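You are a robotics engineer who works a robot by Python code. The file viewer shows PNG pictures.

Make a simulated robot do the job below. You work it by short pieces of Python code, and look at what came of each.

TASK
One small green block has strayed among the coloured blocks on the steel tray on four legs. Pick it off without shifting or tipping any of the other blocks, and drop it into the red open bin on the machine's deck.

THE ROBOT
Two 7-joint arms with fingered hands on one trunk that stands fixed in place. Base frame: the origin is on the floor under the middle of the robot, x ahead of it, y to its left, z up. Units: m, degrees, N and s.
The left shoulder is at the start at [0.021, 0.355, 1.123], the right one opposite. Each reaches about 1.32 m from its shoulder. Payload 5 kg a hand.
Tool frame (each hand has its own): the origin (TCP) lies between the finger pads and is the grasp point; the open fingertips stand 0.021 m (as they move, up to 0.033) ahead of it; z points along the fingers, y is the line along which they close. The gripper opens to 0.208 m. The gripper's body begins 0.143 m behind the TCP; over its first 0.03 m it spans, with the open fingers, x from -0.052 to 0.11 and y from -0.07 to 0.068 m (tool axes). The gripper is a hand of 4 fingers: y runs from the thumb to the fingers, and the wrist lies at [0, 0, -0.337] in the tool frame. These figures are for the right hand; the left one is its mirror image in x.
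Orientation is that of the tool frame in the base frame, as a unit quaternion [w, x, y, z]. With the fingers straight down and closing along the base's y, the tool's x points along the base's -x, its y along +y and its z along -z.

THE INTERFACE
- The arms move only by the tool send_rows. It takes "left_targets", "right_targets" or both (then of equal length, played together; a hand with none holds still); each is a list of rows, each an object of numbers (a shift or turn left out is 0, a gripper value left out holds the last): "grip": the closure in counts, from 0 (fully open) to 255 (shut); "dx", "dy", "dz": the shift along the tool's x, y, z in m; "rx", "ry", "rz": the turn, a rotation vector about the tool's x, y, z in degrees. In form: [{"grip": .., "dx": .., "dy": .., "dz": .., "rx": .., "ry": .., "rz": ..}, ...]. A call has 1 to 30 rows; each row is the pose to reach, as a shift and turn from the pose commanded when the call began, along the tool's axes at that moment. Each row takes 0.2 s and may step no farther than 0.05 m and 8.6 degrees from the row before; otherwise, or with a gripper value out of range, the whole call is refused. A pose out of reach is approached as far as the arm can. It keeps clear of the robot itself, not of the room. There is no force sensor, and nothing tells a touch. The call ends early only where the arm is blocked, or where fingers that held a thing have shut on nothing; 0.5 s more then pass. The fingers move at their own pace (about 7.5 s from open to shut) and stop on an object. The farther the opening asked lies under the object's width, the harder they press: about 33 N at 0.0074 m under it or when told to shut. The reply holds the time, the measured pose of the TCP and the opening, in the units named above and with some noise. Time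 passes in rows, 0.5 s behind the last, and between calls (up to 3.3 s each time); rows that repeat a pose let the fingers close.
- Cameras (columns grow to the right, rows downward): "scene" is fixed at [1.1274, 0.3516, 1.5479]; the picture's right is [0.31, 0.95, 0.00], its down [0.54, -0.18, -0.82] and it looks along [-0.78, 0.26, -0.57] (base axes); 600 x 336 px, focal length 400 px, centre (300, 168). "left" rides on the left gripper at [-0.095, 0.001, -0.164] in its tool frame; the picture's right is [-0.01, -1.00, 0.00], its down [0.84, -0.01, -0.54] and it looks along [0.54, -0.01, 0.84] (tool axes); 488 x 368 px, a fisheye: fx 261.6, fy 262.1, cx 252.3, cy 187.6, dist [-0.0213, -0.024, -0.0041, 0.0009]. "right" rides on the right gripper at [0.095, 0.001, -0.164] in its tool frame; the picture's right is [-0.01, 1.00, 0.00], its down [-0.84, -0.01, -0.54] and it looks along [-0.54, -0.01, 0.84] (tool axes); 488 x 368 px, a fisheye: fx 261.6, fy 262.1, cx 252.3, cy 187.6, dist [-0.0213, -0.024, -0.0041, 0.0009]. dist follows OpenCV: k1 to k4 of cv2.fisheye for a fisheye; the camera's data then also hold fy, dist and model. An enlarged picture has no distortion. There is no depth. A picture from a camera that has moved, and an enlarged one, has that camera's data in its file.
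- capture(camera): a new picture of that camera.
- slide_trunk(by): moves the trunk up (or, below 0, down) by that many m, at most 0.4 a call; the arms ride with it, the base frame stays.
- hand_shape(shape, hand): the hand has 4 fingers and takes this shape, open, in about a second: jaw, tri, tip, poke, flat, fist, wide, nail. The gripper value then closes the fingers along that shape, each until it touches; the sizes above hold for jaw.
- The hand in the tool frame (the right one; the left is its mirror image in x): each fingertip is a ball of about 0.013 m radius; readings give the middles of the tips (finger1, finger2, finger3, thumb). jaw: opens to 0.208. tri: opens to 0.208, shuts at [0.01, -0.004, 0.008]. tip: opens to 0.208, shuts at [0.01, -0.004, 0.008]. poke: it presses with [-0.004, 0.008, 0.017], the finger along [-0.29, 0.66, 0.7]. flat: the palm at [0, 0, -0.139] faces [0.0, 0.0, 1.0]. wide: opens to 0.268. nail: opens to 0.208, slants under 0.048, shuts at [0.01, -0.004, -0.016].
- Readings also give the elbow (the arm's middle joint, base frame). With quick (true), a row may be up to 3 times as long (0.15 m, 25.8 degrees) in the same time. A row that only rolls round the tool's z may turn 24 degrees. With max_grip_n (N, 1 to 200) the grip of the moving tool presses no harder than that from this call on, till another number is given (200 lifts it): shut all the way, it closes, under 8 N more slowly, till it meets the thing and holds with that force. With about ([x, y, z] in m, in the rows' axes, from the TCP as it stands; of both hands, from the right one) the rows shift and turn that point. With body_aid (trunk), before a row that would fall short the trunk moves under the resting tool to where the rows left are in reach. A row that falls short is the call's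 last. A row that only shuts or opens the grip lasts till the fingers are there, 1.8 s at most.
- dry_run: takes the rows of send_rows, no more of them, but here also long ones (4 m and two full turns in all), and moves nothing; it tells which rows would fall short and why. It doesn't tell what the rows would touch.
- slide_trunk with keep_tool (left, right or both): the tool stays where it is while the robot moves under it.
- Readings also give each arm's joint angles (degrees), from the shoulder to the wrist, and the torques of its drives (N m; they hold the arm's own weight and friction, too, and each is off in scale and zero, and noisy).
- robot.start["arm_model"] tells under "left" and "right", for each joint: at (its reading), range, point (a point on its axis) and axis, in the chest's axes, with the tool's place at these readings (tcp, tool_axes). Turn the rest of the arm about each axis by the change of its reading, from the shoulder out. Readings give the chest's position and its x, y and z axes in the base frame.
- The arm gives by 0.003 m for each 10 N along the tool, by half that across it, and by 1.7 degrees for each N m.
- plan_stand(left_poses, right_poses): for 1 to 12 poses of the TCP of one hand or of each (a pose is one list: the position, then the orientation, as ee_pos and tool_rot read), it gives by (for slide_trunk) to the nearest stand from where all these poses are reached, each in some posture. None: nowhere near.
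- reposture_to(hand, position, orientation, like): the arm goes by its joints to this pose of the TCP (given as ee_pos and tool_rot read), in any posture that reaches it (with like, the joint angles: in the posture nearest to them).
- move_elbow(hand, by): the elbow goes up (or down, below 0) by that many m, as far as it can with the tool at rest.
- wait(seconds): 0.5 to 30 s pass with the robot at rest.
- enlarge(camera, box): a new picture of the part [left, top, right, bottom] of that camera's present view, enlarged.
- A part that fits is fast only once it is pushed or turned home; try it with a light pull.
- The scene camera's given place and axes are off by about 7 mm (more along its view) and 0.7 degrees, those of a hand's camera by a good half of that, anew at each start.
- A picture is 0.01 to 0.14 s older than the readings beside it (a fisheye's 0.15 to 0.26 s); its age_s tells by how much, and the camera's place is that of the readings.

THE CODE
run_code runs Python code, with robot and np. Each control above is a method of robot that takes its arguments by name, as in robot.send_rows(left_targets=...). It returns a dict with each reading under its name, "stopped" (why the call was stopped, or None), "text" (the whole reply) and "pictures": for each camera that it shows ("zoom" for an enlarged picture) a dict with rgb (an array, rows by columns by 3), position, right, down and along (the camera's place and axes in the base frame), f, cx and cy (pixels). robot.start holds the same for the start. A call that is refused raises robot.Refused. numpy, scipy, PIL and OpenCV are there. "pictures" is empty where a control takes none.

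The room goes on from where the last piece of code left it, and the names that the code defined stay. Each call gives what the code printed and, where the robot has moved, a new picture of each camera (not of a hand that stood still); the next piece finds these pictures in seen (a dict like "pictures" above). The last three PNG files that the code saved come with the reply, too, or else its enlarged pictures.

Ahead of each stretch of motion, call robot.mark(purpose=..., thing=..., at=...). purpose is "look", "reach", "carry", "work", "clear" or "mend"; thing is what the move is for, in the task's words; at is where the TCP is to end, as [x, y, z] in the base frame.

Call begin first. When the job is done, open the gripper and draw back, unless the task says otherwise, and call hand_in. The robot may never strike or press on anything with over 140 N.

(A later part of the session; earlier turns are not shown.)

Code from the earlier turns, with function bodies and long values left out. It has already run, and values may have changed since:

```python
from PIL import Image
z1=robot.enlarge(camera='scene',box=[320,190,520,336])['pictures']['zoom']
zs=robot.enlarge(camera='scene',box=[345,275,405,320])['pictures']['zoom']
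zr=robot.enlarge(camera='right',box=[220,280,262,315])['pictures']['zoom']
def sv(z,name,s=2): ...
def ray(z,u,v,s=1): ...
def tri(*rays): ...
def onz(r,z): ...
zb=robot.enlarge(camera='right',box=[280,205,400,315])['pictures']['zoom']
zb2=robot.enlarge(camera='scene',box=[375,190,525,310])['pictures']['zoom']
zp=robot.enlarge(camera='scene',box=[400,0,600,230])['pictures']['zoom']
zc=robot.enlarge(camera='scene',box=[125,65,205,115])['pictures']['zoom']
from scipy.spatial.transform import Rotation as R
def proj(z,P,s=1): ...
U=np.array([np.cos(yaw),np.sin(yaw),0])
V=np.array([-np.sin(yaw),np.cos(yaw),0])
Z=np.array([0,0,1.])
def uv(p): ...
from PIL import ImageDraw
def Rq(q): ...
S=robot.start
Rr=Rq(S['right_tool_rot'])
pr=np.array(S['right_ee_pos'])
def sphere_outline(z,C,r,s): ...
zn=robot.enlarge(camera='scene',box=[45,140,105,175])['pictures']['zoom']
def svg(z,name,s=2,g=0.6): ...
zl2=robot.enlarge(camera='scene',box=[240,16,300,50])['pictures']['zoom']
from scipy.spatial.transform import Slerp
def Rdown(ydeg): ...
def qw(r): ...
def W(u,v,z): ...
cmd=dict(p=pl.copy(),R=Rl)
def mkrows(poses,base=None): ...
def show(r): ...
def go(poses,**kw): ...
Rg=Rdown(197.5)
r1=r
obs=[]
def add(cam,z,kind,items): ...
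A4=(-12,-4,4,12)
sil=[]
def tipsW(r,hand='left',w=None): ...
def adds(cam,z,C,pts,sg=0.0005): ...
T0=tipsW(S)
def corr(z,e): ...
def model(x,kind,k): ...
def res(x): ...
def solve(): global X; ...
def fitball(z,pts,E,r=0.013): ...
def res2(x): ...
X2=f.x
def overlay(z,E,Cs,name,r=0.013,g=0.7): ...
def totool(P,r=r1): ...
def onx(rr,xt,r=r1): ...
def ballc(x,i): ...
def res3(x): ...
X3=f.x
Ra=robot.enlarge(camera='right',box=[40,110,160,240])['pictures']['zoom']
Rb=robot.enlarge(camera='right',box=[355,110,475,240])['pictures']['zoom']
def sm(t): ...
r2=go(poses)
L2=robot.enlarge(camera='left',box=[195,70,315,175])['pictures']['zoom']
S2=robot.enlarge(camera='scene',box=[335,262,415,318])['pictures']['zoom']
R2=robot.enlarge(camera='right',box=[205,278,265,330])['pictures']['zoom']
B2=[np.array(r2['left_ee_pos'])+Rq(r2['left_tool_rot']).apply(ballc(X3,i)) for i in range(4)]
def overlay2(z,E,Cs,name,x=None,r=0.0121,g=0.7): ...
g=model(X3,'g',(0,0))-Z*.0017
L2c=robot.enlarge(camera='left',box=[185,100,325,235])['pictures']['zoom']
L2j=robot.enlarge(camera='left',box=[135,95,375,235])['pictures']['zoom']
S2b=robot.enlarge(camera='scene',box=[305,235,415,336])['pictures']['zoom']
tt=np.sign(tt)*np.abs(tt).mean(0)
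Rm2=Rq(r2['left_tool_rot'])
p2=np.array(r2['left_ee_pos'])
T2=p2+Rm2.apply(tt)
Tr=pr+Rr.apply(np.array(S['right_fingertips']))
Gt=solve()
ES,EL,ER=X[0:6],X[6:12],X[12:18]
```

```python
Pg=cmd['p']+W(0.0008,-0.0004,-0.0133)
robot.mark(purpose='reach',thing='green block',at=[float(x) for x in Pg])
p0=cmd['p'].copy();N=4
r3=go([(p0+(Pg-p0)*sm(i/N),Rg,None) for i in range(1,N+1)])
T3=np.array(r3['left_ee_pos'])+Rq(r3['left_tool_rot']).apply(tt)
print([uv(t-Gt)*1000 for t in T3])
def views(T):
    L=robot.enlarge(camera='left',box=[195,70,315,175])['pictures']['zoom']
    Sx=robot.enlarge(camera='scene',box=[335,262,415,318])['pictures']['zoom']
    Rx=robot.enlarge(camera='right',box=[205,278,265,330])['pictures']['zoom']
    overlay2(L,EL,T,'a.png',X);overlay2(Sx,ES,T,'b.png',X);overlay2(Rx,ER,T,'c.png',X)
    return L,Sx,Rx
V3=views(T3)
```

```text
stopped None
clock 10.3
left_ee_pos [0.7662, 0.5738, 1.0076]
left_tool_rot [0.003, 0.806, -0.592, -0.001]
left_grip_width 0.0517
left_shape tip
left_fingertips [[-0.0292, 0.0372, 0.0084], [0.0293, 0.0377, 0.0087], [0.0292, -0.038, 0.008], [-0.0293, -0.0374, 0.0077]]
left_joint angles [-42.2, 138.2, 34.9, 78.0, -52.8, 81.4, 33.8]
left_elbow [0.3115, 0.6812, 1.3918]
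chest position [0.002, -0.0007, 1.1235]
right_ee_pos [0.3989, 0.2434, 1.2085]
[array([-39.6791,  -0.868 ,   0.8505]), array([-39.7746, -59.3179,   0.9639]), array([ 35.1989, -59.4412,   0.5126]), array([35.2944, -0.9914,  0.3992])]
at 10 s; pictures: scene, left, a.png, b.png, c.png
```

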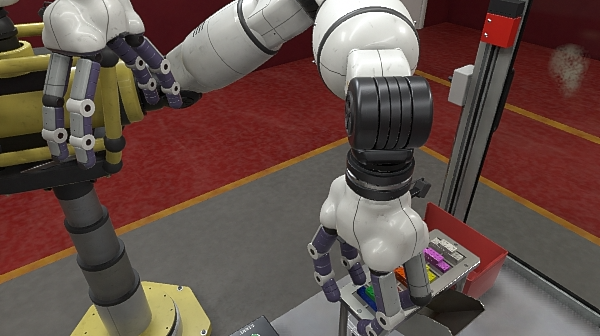

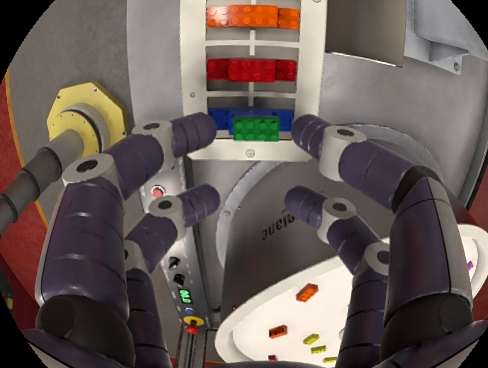

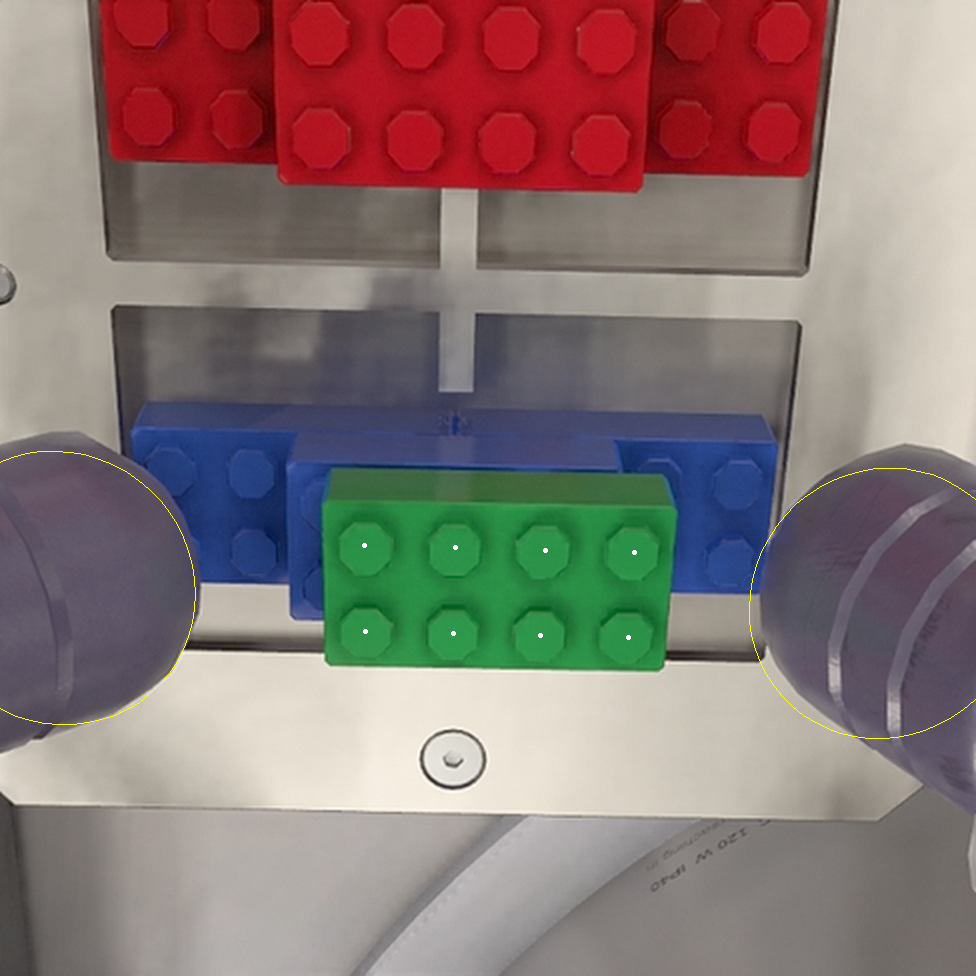

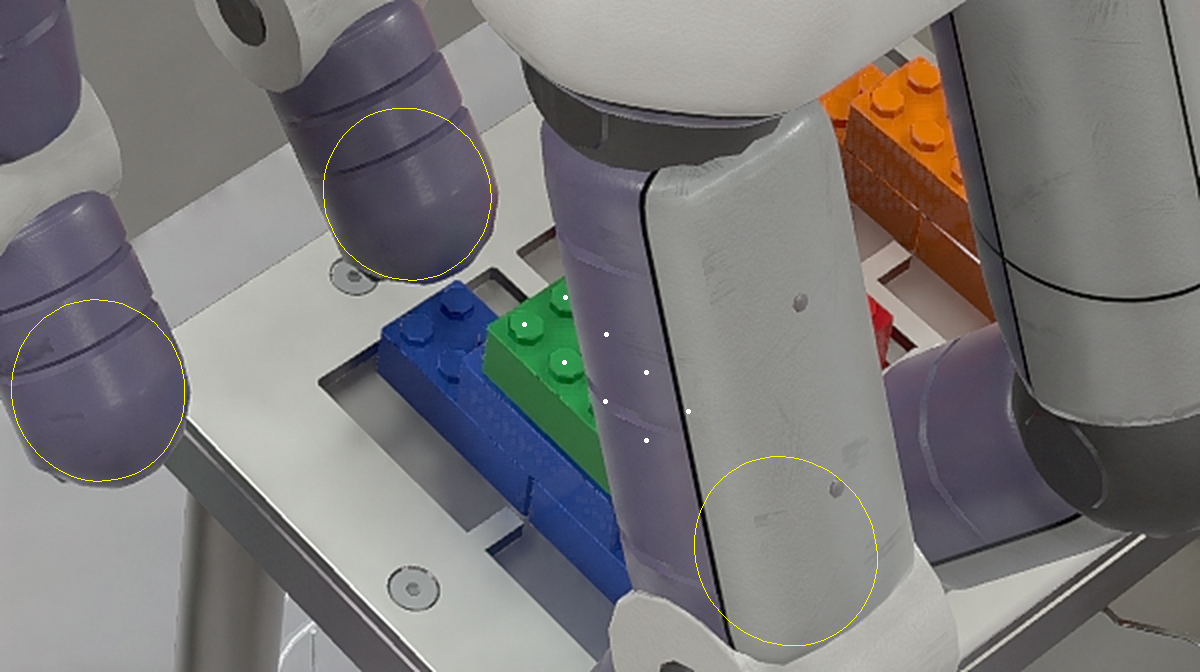

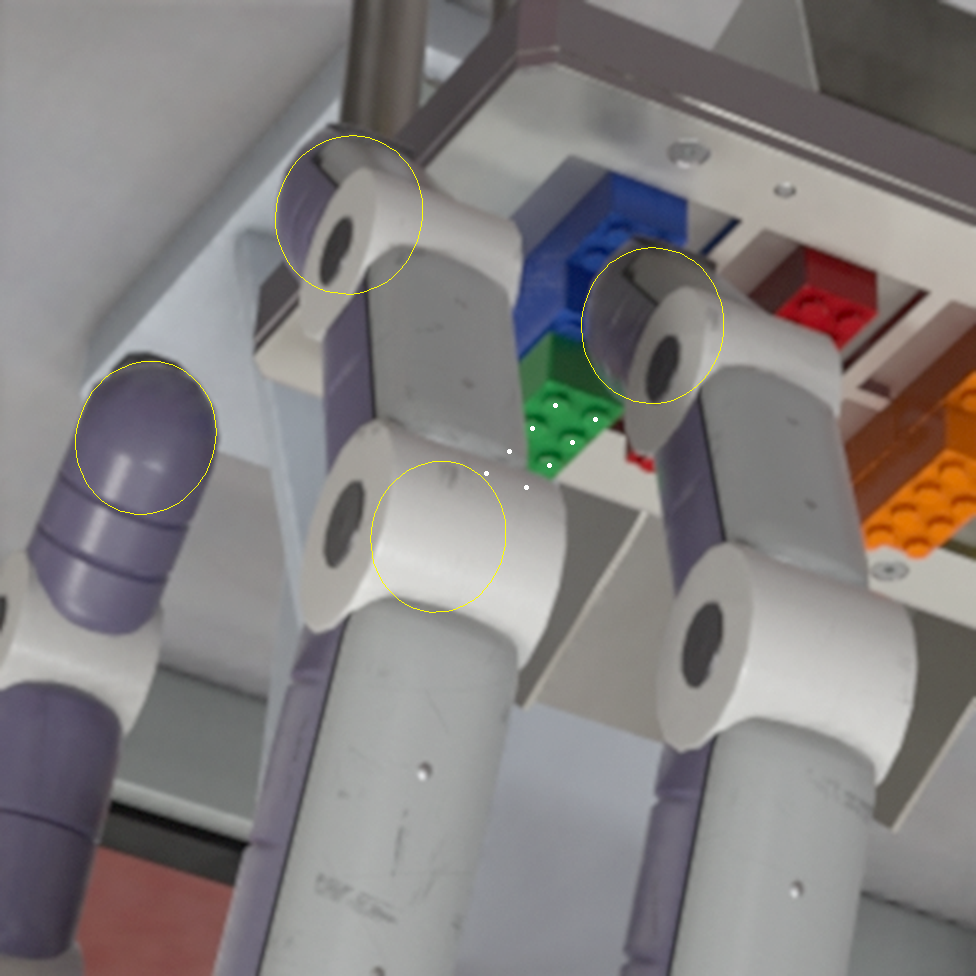

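```python
Pg=cmd['p']+W(0.0003,0.0004,-0.0008)
robot.mark(purpose='reach',thing='green block',at=[float(x) for x in Pg])
r4=go([(Pg,Rg,197),(Pg,Rg,255)],max_grip_n=4)
print(r4['text'])
T4=np.array(r4['left_ee_pos'])+Rq(r4['left_tool_rot']).apply(r4['left_fingertips'])
print([uv(t-Gt)*1000 for t in T4])
V4=views(T4)
```

```text
stopped None
clock 12.9
left_ee_pos [0.7671, 0.5741, 1.0058]
left_tool_rot [0.002, 0.806, -0.592, -0.001]
left_grip_width 0.0177
left_shape tip
left_fingertips [[-0.0288, 0.0269, 0.0092], [0.0286, 0.0107, 0.0083], [0.0289, -0.0121, 0.0077], [-0.0286, -0.0268, 0.0077]]
left_joint angles [-42.2, 138.2, 34.9, 78.1, -52.8, 81.3, 33.8]
left_elbow [0.3115, 0.6812, 1.3918]
chest position [0.0021, -0.0007, 1.1235]
right_ee_pos [0.399, 0.2434, 1.2085]
clock: 12.9
left_ee_pos: [0.7671, 0.5741, 1.0058]
left_tool_rot: [0.002, 0.806, -0.592, -0.001]
left_grip_width: 0.0177
left_shape: tip
left_fingertips: [[-0.0288, 0.0269, 0.0092], [0.0286, 0.0107, 0.0083], [0.0289, -0.0121, 0.0077], [-0.0286, -0.0268, 0.0077]]
left_joint angles: [-42.2, 138.2, 34.9, 78.1, -52.8, 81.3, 33.8]
left_joint torques: [34.73, 21.3, 23.73, -10.44, -0.04, 0.13, 0.17]
left_elbow: [0.3115, 0.6812, 1.3918]
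right_ee_pos: [0.399, 0.2434, 1.2085]
right_tool_rot: [0.0, -0.416, 0.909, 0.0]
right_grip_width: 0.208
right_shape: jaw
right_fingertips: [[0.0292, 0.1161, 0.0092], [-0.0288, 0.1162, 0.0095], [-0.0284, -0.116, 0.0093], [0.0297, -0.1171, 0.0077]]
right_joint angles: [123.1, -13.3, -71.8, 74.8, -60.6, 106.1, 138.4]
right_joint torques: [43.2, 15.61, 19.95, -12.85, -0.18, 0.68, 0.21]
right_elbow: [0.425, -0.2038, 1.3973]
left joints allow a turn about the tool's z of: [210.0, -140.0]
trunk travel left (down, up): [-0.501, 0.12]
chest position: [0.0021, -0.0007, 1.1235]
chest axes: [[1.0, 0.0, -0.0047], [0.0, 1.0, 0.0], [0.0047, 0.0, 1.0]]
[array([-28.1365,  -1.2865,  -2.2342]), array([-12.0267, -58.7123,  -1.3622]), array([ 10.7752, -59.0493,  -0.8625]), array([25.5692, -1.5735, -0.9707])]
at 13 s; pictures: scene, left, a.png, b.png, c.png
```

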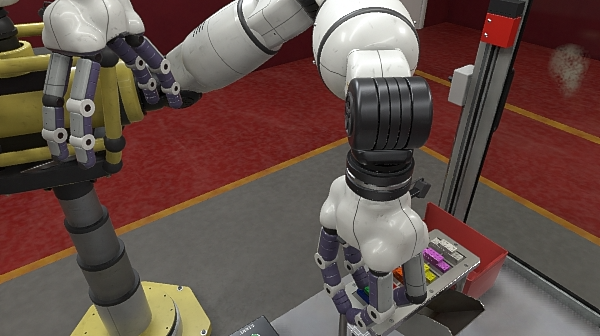

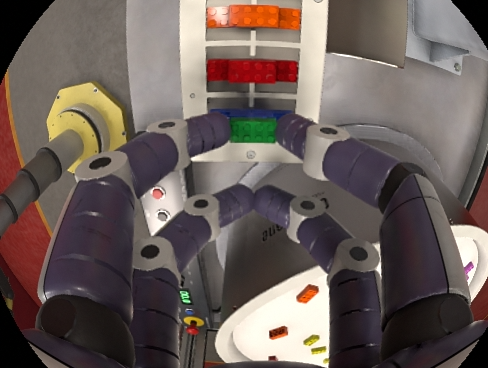

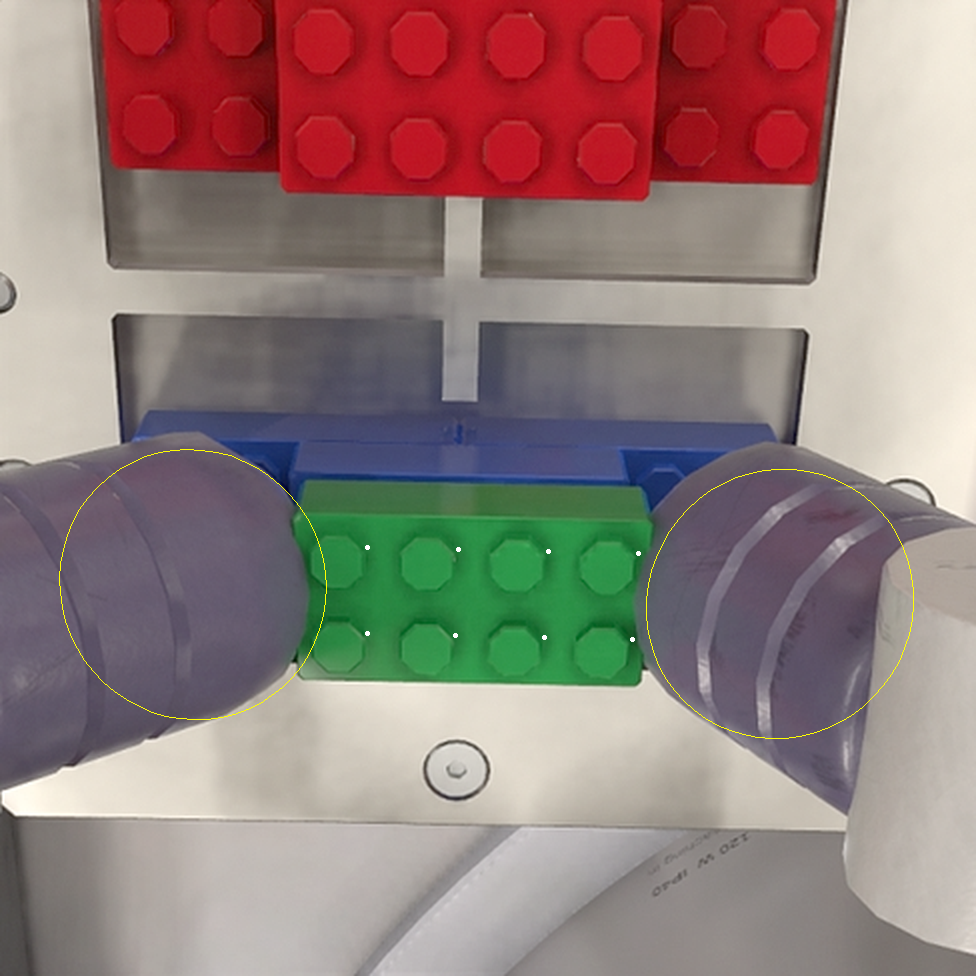

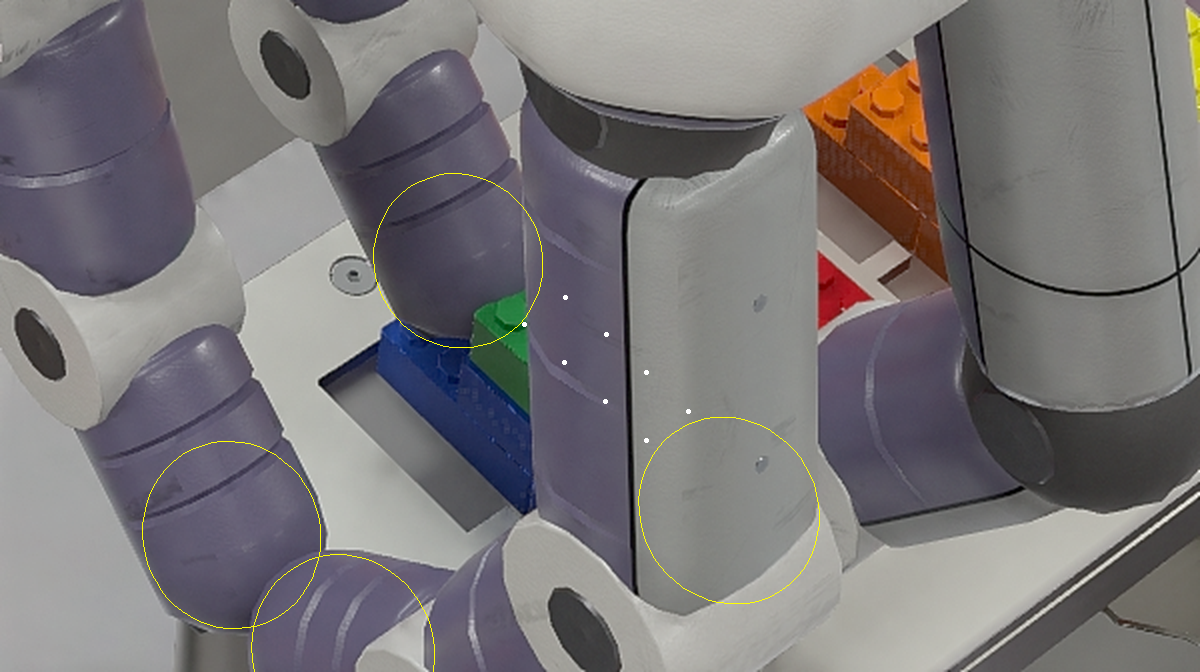

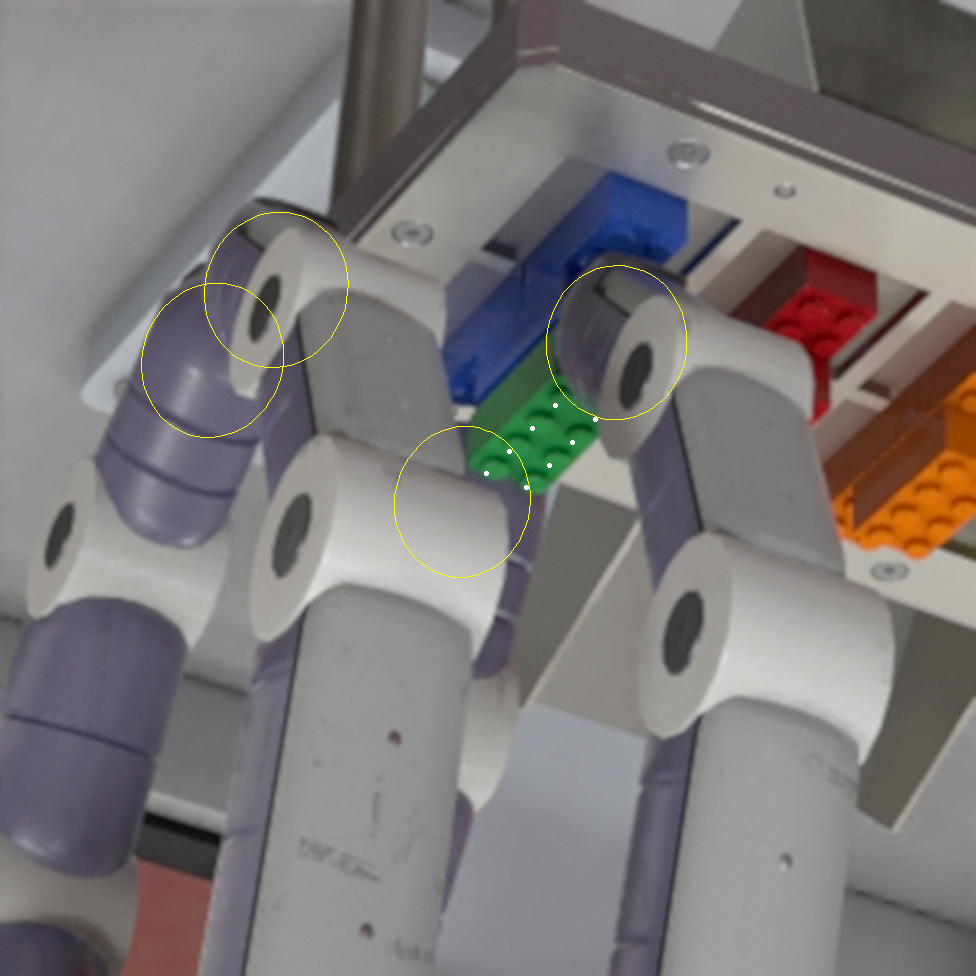

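```python
p0=cmd['p'].copy()
robot.mark(purpose='carry',thing='green block',at=[float(x) for x in p0+Z*.05])
r5=go([(p0+Z*h,Rg,None) for h in (.003,.008,.015,.024,.035,.045,.05)])
L5=robot.enlarge(camera='left',box=[195,70,315,175])['pictures']['zoom']
R5=robot.enlarge(camera='right',box=[220,280,262,315])['pictures']['zoom']
sv(L5,'a.png')
Image.fromarray(np.hstack([zr['rgb'],R5['rgb']])).save('b.png')
```

```text
stopped None
clock 14.6
left_ee_pos [0.7671, 0.5741, 1.0577]
left_tool_rot [0.003, 0.806, -0.592, 0.0]
left_grip_width 0.0177
left_shape tip
left_fingertips [[-0.0288, 0.0269, 0.0092], [0.0286, 0.0107, 0.0083], [0.0289, -0.0121, 0.0077], [-0.0286, -0.0268, 0.0077]]
left_joint angles [-40.4, 139.3, 36.0, 74.8, -51.5, 85.6, 32.6]
left_elbow [0.3057, 0.6708, 1.4104]
chest position [0.002, -0.0007, 1.1235]
right_ee_pos [0.3989, 0.2434, 1.2085]
at 15 s; pictures: scene, left, a.png, b.png
```

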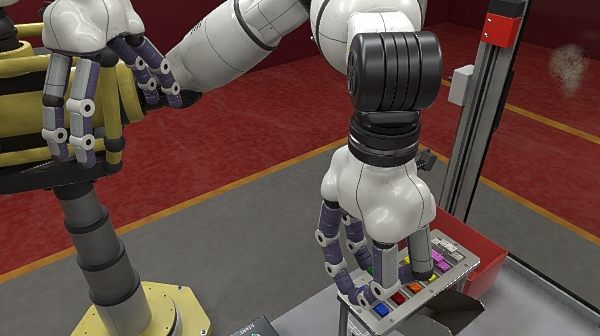

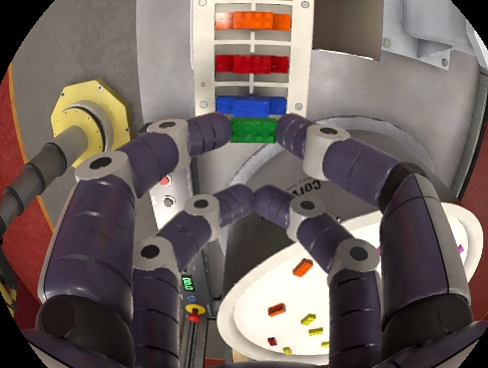

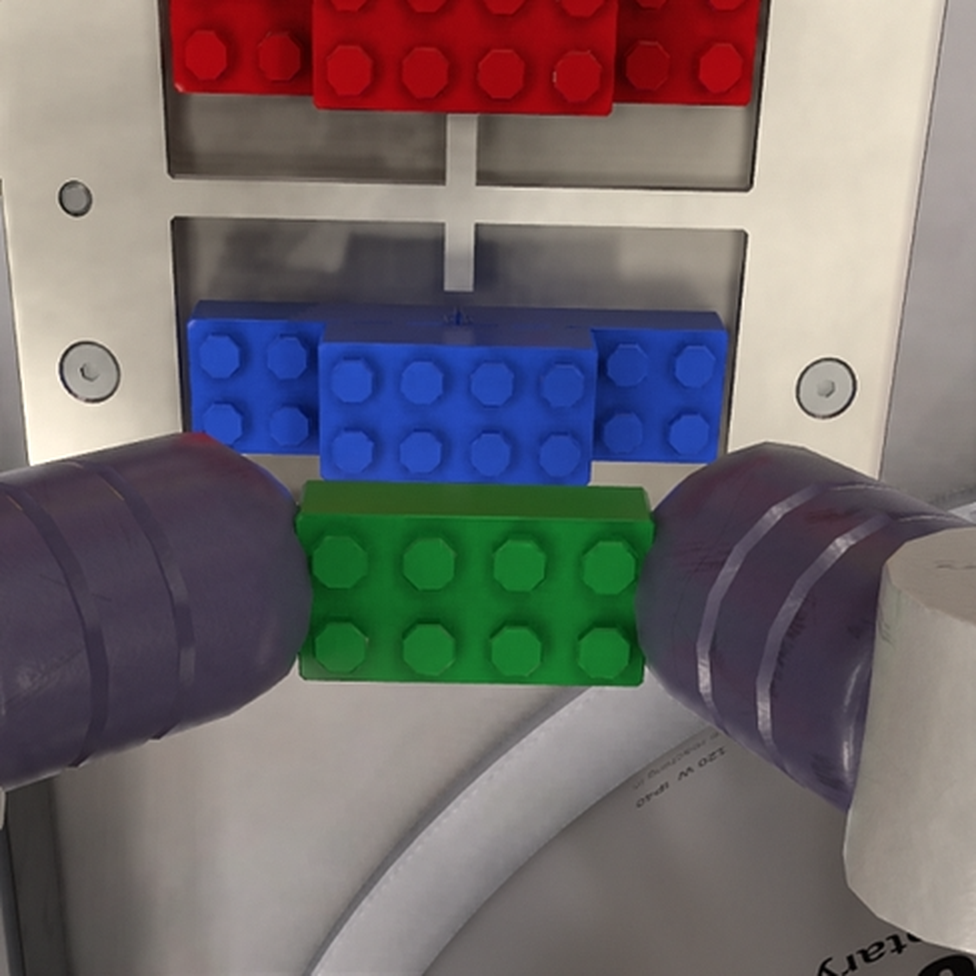

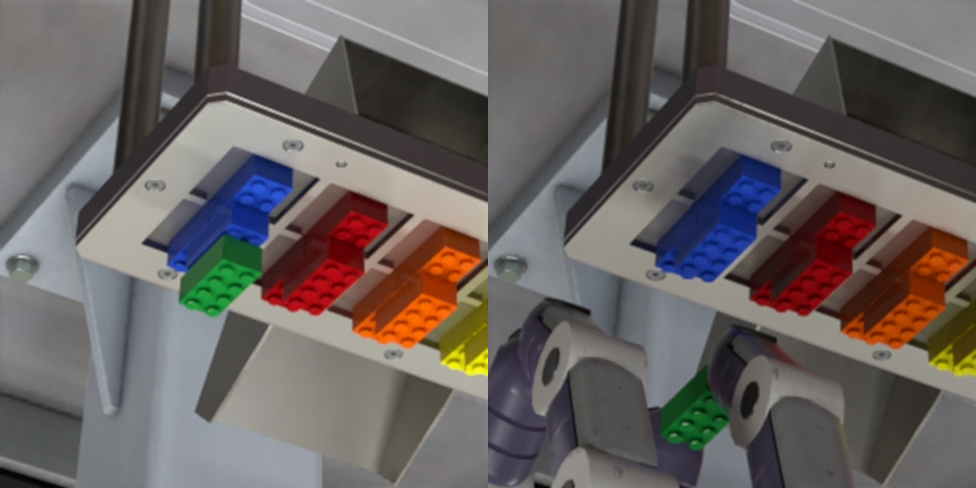

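```python
pairs={'bin front near':((289,184),(512,366)),'bin back near':((712,508),(217,600)),'bin back far':((922,346),(400,694)),'tray corner':((522,220),(260,742)),'low front far':((457,163),(645,370))}
for k,(a,b) in pairs.items():
    P,e=tri(ray(corr(zb2,ES),*a,2),ray(corr(zb,ER),*b,2));print(k,uv(P),e[0])
print(uv(onz(ray(corr(zb2,ES),481,71,2),0.85)))
for h in (0.72,0.73):
    print('foot',uv(onz(ray(corr(zb2,ES),838,540,2),h)),uv(onz(ray(corr(zb,ER),425,197,2),h)),'wall',uv(onz(ray(corr(zb2,ES),900,415,2),h)),'post foot',uv(onz(ray(corr(zb,ER),680,372,2),h)))
for nm,a in {'post left':(850,122),'post right':(975,100),'red box left':(853,120),'red box front':(935,140),'red box right':(948,130),'white box':(757,293),'white box r':(803,310)}.items():
    r=ray(corr(zp,ES),*a,2)
    print(nm,[uv(r[0]+r[1]*(vv-r[0]@V)/(r[1]@V)) for vv in (0.82,0.86,0.90)])
for a in ((683,497),(712,552)):
    r=ray(corr(zb,ER),*a,2);print('R post',[uv(r[0]+r[1]*(vv-r[0]@V)/(r[1]@V)) for vv in (0.82,0.86,0.90)])
print(uv(cmd['p']))
Sw=robot.enlarge(camera='scene',box=[290,0,540,230])['pictures']['zoom'];sv(Sw,'a.png')
sv(robot.capture(camera='right')['pictures']['right'],'b.png')
```

```text
bin front near [0.6962 0.6456 0.8431] 0.0013767896105890405
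bin back near [0.9224 0.6516 0.8318] 0.0025330711456098766
bin back far [0.9271 0.7885 0.8411] 0.0010095153699231617
tray corner [0.8505 0.5821 0.9721] 0.00045089371061259005
low front far [0.6974 0.7759 0.7847] 0.000722240062938904
[0.7012 0.7732 0.85  ]
foot [0.928  0.7792 0.72  ] [0.7002 0.6474 0.72  ] wall [0.9028 0.8706 0.72  ] post foot [0.7231 0.8722 0.72  ]
foot [0.931  0.7699 0.73  ] [0.6952 0.6385 0.73  ] wall [0.9061 0.8602 0.73  ] post foot [0.7178 0.8598 0.73  ]
post left [array([0.7087, 0.82  , 1.2848]), array([0.6856, 0.86  , 1.2715]), array([0.6625, 0.9   , 1.2583])]
post right [array([0.7942, 0.82  , 1.3205]), array([0.7752, 0.86  , 1.309 ]), array([0.7562, 0.9   , 1.2975])]
red box left [array([0.7106, 0.82  , 1.2867]), array([0.6876, 0.86  , 1.2736]), array([0.6646, 0.9   , 1.2605])]
red box front [array([0.7751, 0.82  , 1.2883]), array([0.7552, 0.86  , 1.2753]), array([0.7353, 0.9   , 1.2622])]
red box right [array([0.7821, 0.82  , 1.2971]), array([0.7625, 0.86  , 1.2845]), array([0.743 , 0.9   , 1.2719])]
white box [array([0.6632, 0.82  , 1.1293]), array([0.6379, 0.86  , 1.1085]), array([0.6126, 0.9   , 1.0878])]
white box r [array([0.708 , 0.82  , 1.1308]), array([0.6848, 0.86  , 1.1101]), array([0.6617, 0.9   , 1.0894])]
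R post [array([0.7341, 0.82  , 0.8227]), array([0.7531, 0.86  , 0.7937]), array([0.7722, 0.9   , 0.7647])]
R post [array([0.7346, 0.82  , 0.8563]), array([0.7536, 0.86  , 0.829 ]), array([0.7726, 0.9   , 0.8018])]
[0.9037 0.3176 1.0561]
at 15 s; pictures: a.png, b.png
```

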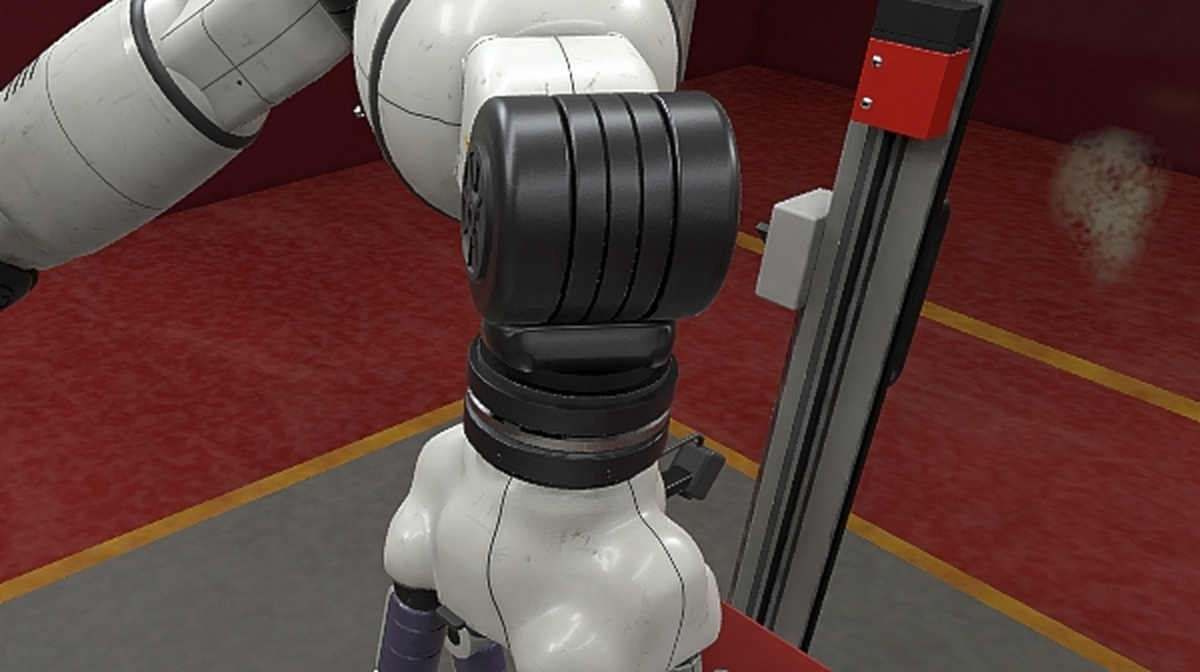

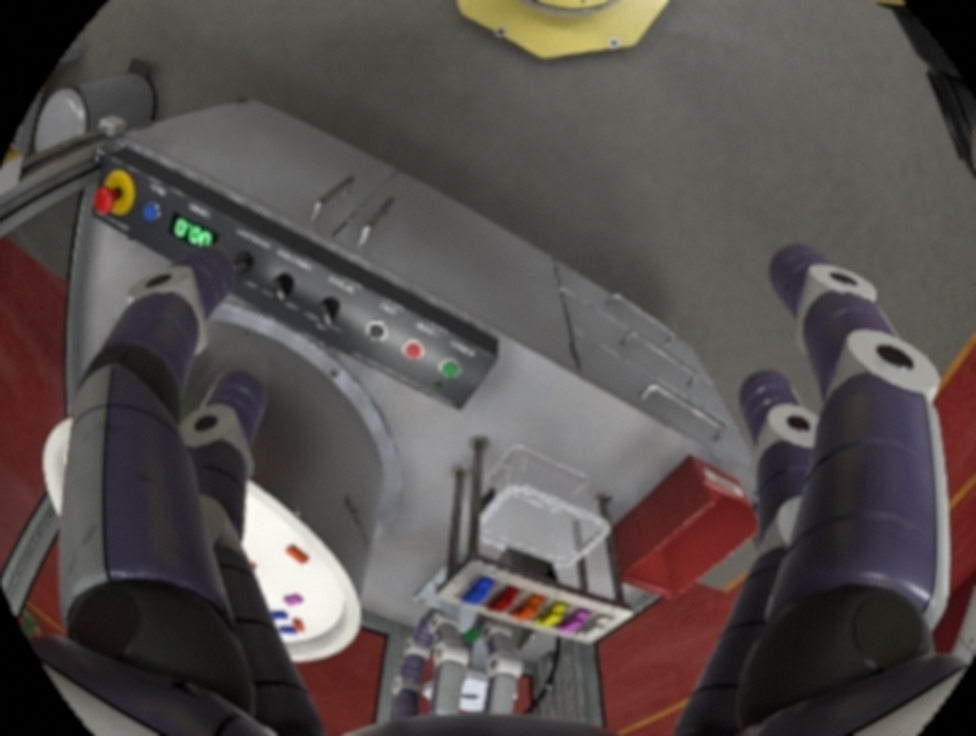

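```python
from scipy.interpolate import PchipInterpolator
Rb_=R.from_rotvec(U*np.radians(6))*Rg
print(uv(Rb_.apply([0,0,-.337])))
def path(pts,N,Ra,Rz,g0=None,g1=None):
    pts=np.array(pts);L=np.r_[0,np.cumsum(np.linalg.norm(np.diff(pts,axis=0),axis=1))];f=PchipInterpolator(L/L[-1],pts)
    sl=Slerp([0,1],R.concatenate([Ra,Rz]))
    return [(W(*f(sm(i/N))),sl(sm(i/N)),None if g0 is None else g0+(g1-g0)*i/N) for i in range(1,N+1)]
poses=path([uv(cmd['p']),(.835,.42,1.06),(.812,.60,1.055),(.81,.685,1.01),(.81,.707,.90)],20,Rg,Rb_)
print(robot.dry_run(left_targets=mkrows(poses))['text'])
robot.mark(purpose='carry',thing='green block',at=[float(x) for x in W(.81,.709,.83)])
r6=go(poses);print(uv(np.array(r6['left_elbow'])))
sv(robot.capture(camera='left')['pictures']['left'],'a.png')
```

```text
[-0.     -0.0352  0.3352]
every row is in reach
left fingertips at the last pose, as now bent (base frame): [[0.526, 0.938, 0.895], [0.559, 0.888, 0.89], [0.58, 0.894, 0.89], [0.577, 0.954, 0.896]]
stopped None
clock 19.0
left_ee_pos [0.56, 0.9171, 0.901]
left_tool_rot [-0.028, 0.805, -0.591, -0.044]
left_grip_width 0.0177
left_shape tip
left_fingertips [[-0.0288, 0.0269, 0.0092], [0.0286, 0.0107, 0.0083], [0.0289, -0.0121, 0.0077], [-0.0286, -0.0268, 0.0077]]
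left_joint angles [-18.8, 105.2, 15.8, 85.2, -81.0, 89.4, 17.1]
left_elbow [0.1014, 0.8443, 1.2475]
chest position [0.0021, -0.0007, 1.1235]
right_ee_pos [0.399, 0.2435, 1.2085]
[0.3506 0.7747 1.2475]
at 19 s; pictures: scene, left, a.png
```

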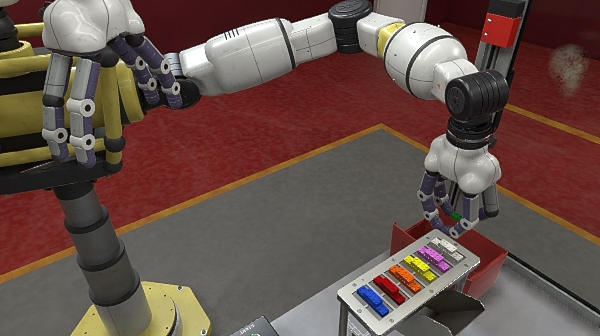

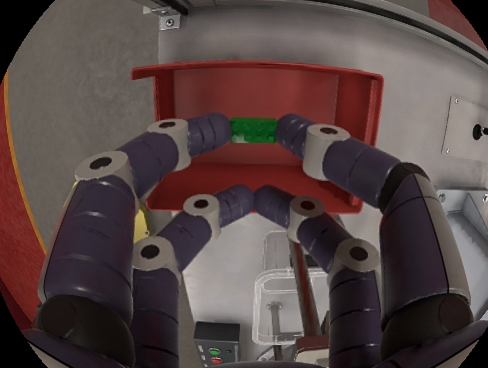

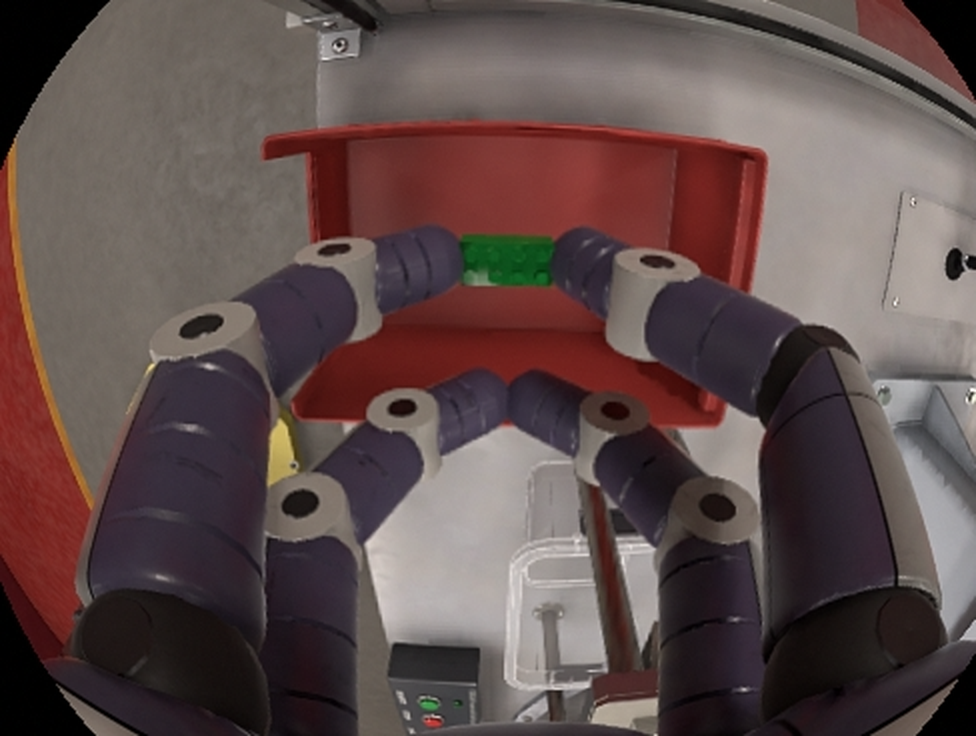

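```python
import cv2
def fray(z,u,v,E):
    K=np.array([[z['f'],0,z['cx']],[0,z['fy'],z['cy']],[0,0,1]]);n=cv2.fisheye.undistortPoints(np.array([[[u,v]]],float),K,np.array(z['dist']))[0,0]
    z=corr(z,E);d=z['along']+n[0]*z['right']+n[1]*z['down'];return z['position'],d/np.linalg.norm(d)
rim=[uv(onz(fray(seen['left'],a/2,b/2,EL),0.845)) for a,b in ((265,143),(510,130),(765,152),(722,424),(297,416))]
print(rim)
assert rim[1][1]>0.765 and max(rim[3][1],rim[4][1])<0.655
p0=cmd['p'].copy();Pd=W(.81,.709,.83);N=6
robot.mark(purpose='carry',thing='green block',at=[float(x) for x in Pd])
r7=go([(p0+(Pd-p0)*sm(i/N),Rb_,None) for i in range(1,N+1)])
robot.mark(purpose='clear',thing='green block',at=[float(x) for x in Pd])
r8=go([(Pd,Rb_,185)])
```

```text
[array([0.6994, 0.7832, 0.845 ]), array([0.8091, 0.7827, 0.845 ]), array([0.9265, 0.7851, 0.845 ]), array([0.9271, 0.6419, 0.845 ]), array([0.7001, 0.6436, 0.845 ])]
stopped None
clock 20.5
left_ee_pos [0.5595, 0.9201, 0.8303]
left_tool_rot [-0.028, 0.805, -0.591, -0.044]
left_grip_width 0.0177
left_shape tip
left_fingertips [[-0.0288, 0.0269, 0.0092], [0.0286, 0.0107, 0.0083], [0.0289, -0.0121, 0.0077], [-0.0286, -0.0268, 0.0077]]
left_joint angles [-23.0, 103.8, 14.0, 86.3, -82.2, 83.2, 18.0]
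left_elbow [0.1051, 0.8452, 1.2275]
chest position [0.0021, -0.0006, 1.1235]
right_ee_pos [0.3989, 0.2435, 1.2085]
stopped None
clock 21.7
left_ee_pos [0.5596, 0.9199, 0.8308]
left_tool_rot [-0.029, 0.805, -0.591, -0.043]
left_grip_width 0.0566
left_shape tip
left_fingertips [[-0.0292, 0.042, 0.0095], [0.0287, 0.0411, 0.0094], [0.0292, -0.0403, 0.008], [-0.0286, -0.0426, 0.0092]]
left_joint angles [-22.9, 103.7, 14.0, 86.4, -82.3, 83.3, 18.0]
left_elbow [0.1036, 0.8473, 1.2301]
chest position [0.0021, -0.0007, 1.1235]
right_ee_pos [0.399, 0.2435, 1.2084]
at 22 s; pictures: scene, left
```

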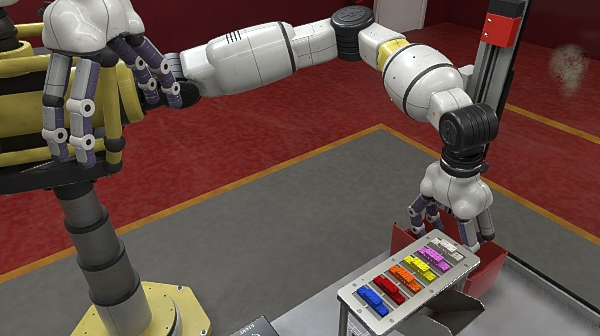

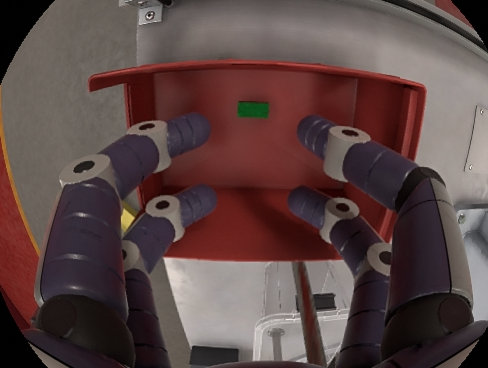

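```python
Pe=W(.745,.665,1.07)
robot.mark(purpose='clear',thing='red open bin',at=[float(x) for x in Pe])
poses=path([uv(cmd['p']),(.808,.706,.91),(.785,.69,1.0),uv(Pe)],13,Rb_,Rb_)
poses=[(p,r_,185 if i<5 else 185-6.5*(i-4)) for i,(p,r_,g) in enumerate(poses)]
r9=go(poses)
e1=robot.enlarge(camera='scene',box=[320,190,520,336])['pictures']['zoom']
e2=robot.enlarge(camera='scene',box=[345,275,405,320])['pictures']['zoom']
Image.fromarray(np.vstack([np.hstack([z1['rgb'],e1['rgb']]),np.hstack([zs['rgb'],e2['rgb']])])).save('a.png')
dif=lambda a,b:np.clip(np.abs(a['rgb'].astype(int)-b['rgb'])*3,0,255).astype('uint8')
Image.fromarray(np.hstack([dif(z1,e1),dif(zs,e2)])).save('b.png')
sv(robot.enlarge(camera='left',box=[200,10,380,150])['pictures']['zoom'],'c.png')
```

```text
stopped None
clock 24.8
left_ee_pos [0.5102, 0.8577, 1.0711]
left_tool_rot [-0.03, 0.805, -0.591, -0.043]
left_grip_width 0.098
left_shape tip
left_fingertips [[-0.029, 0.0612, 0.0095], [0.0289, 0.0616, 0.0094], [0.0296, -0.0625, 0.0094], [-0.0292, -0.0625, 0.0094]]
left_joint angles [0.4, 112.1, 9.7, 90.8, -73.2, 101.1, 20.8]
left_elbow [0.0583, 0.8257, 1.3185]
chest position [0.0015, 0.0003, 1.1237]
right_ee_pos [0.399, 0.2434, 1.2084]
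at 25 s; pictures: scene, left, a.png, b.png, c.png
```

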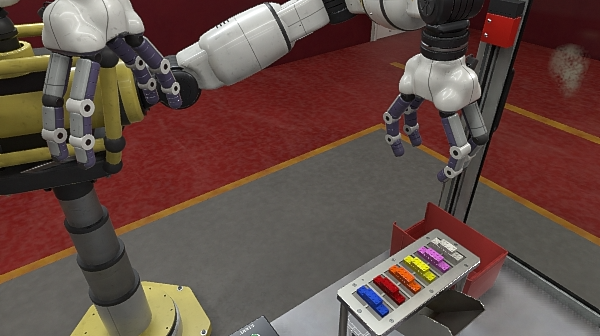

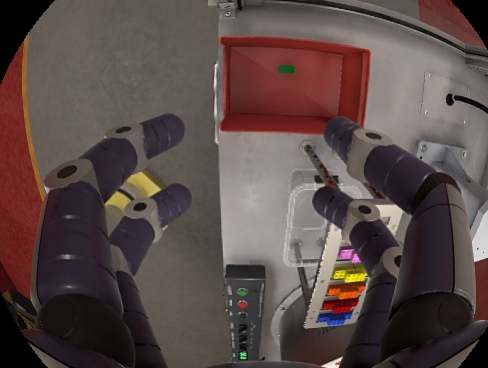

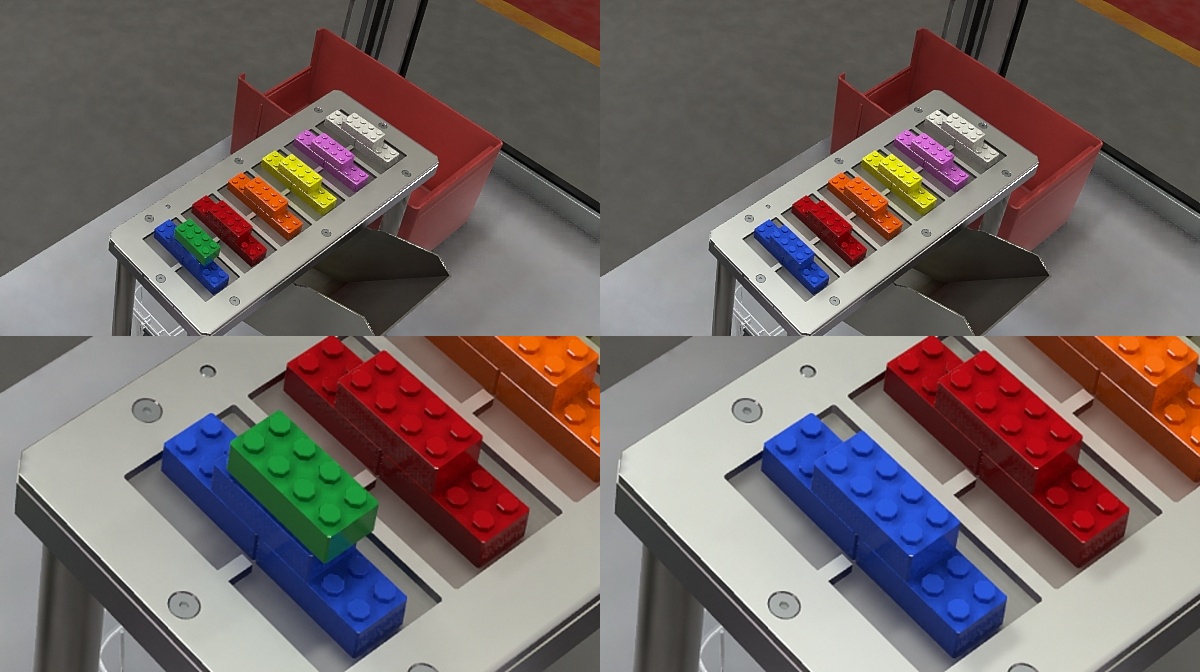

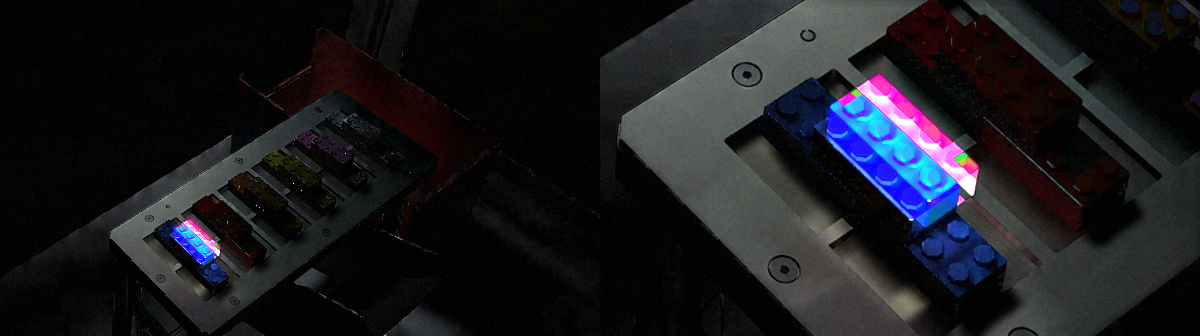

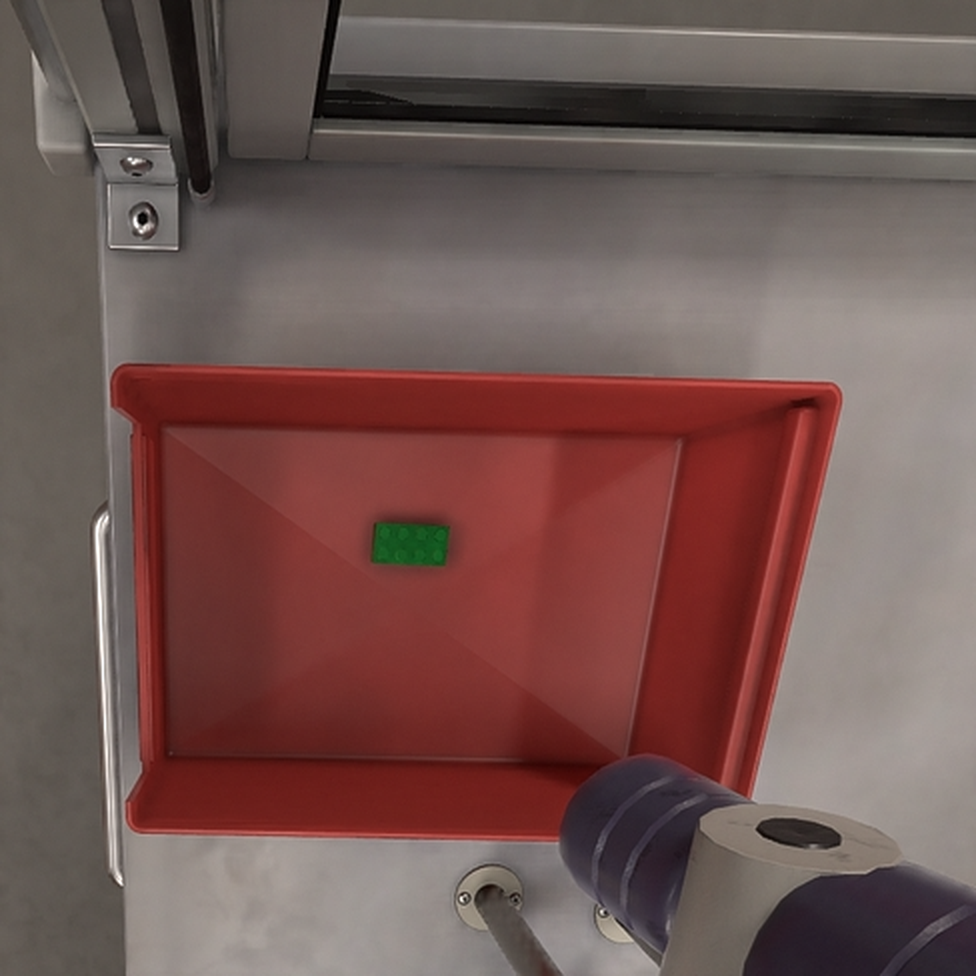

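Request:
hand_in()

```text
Handed in.
```

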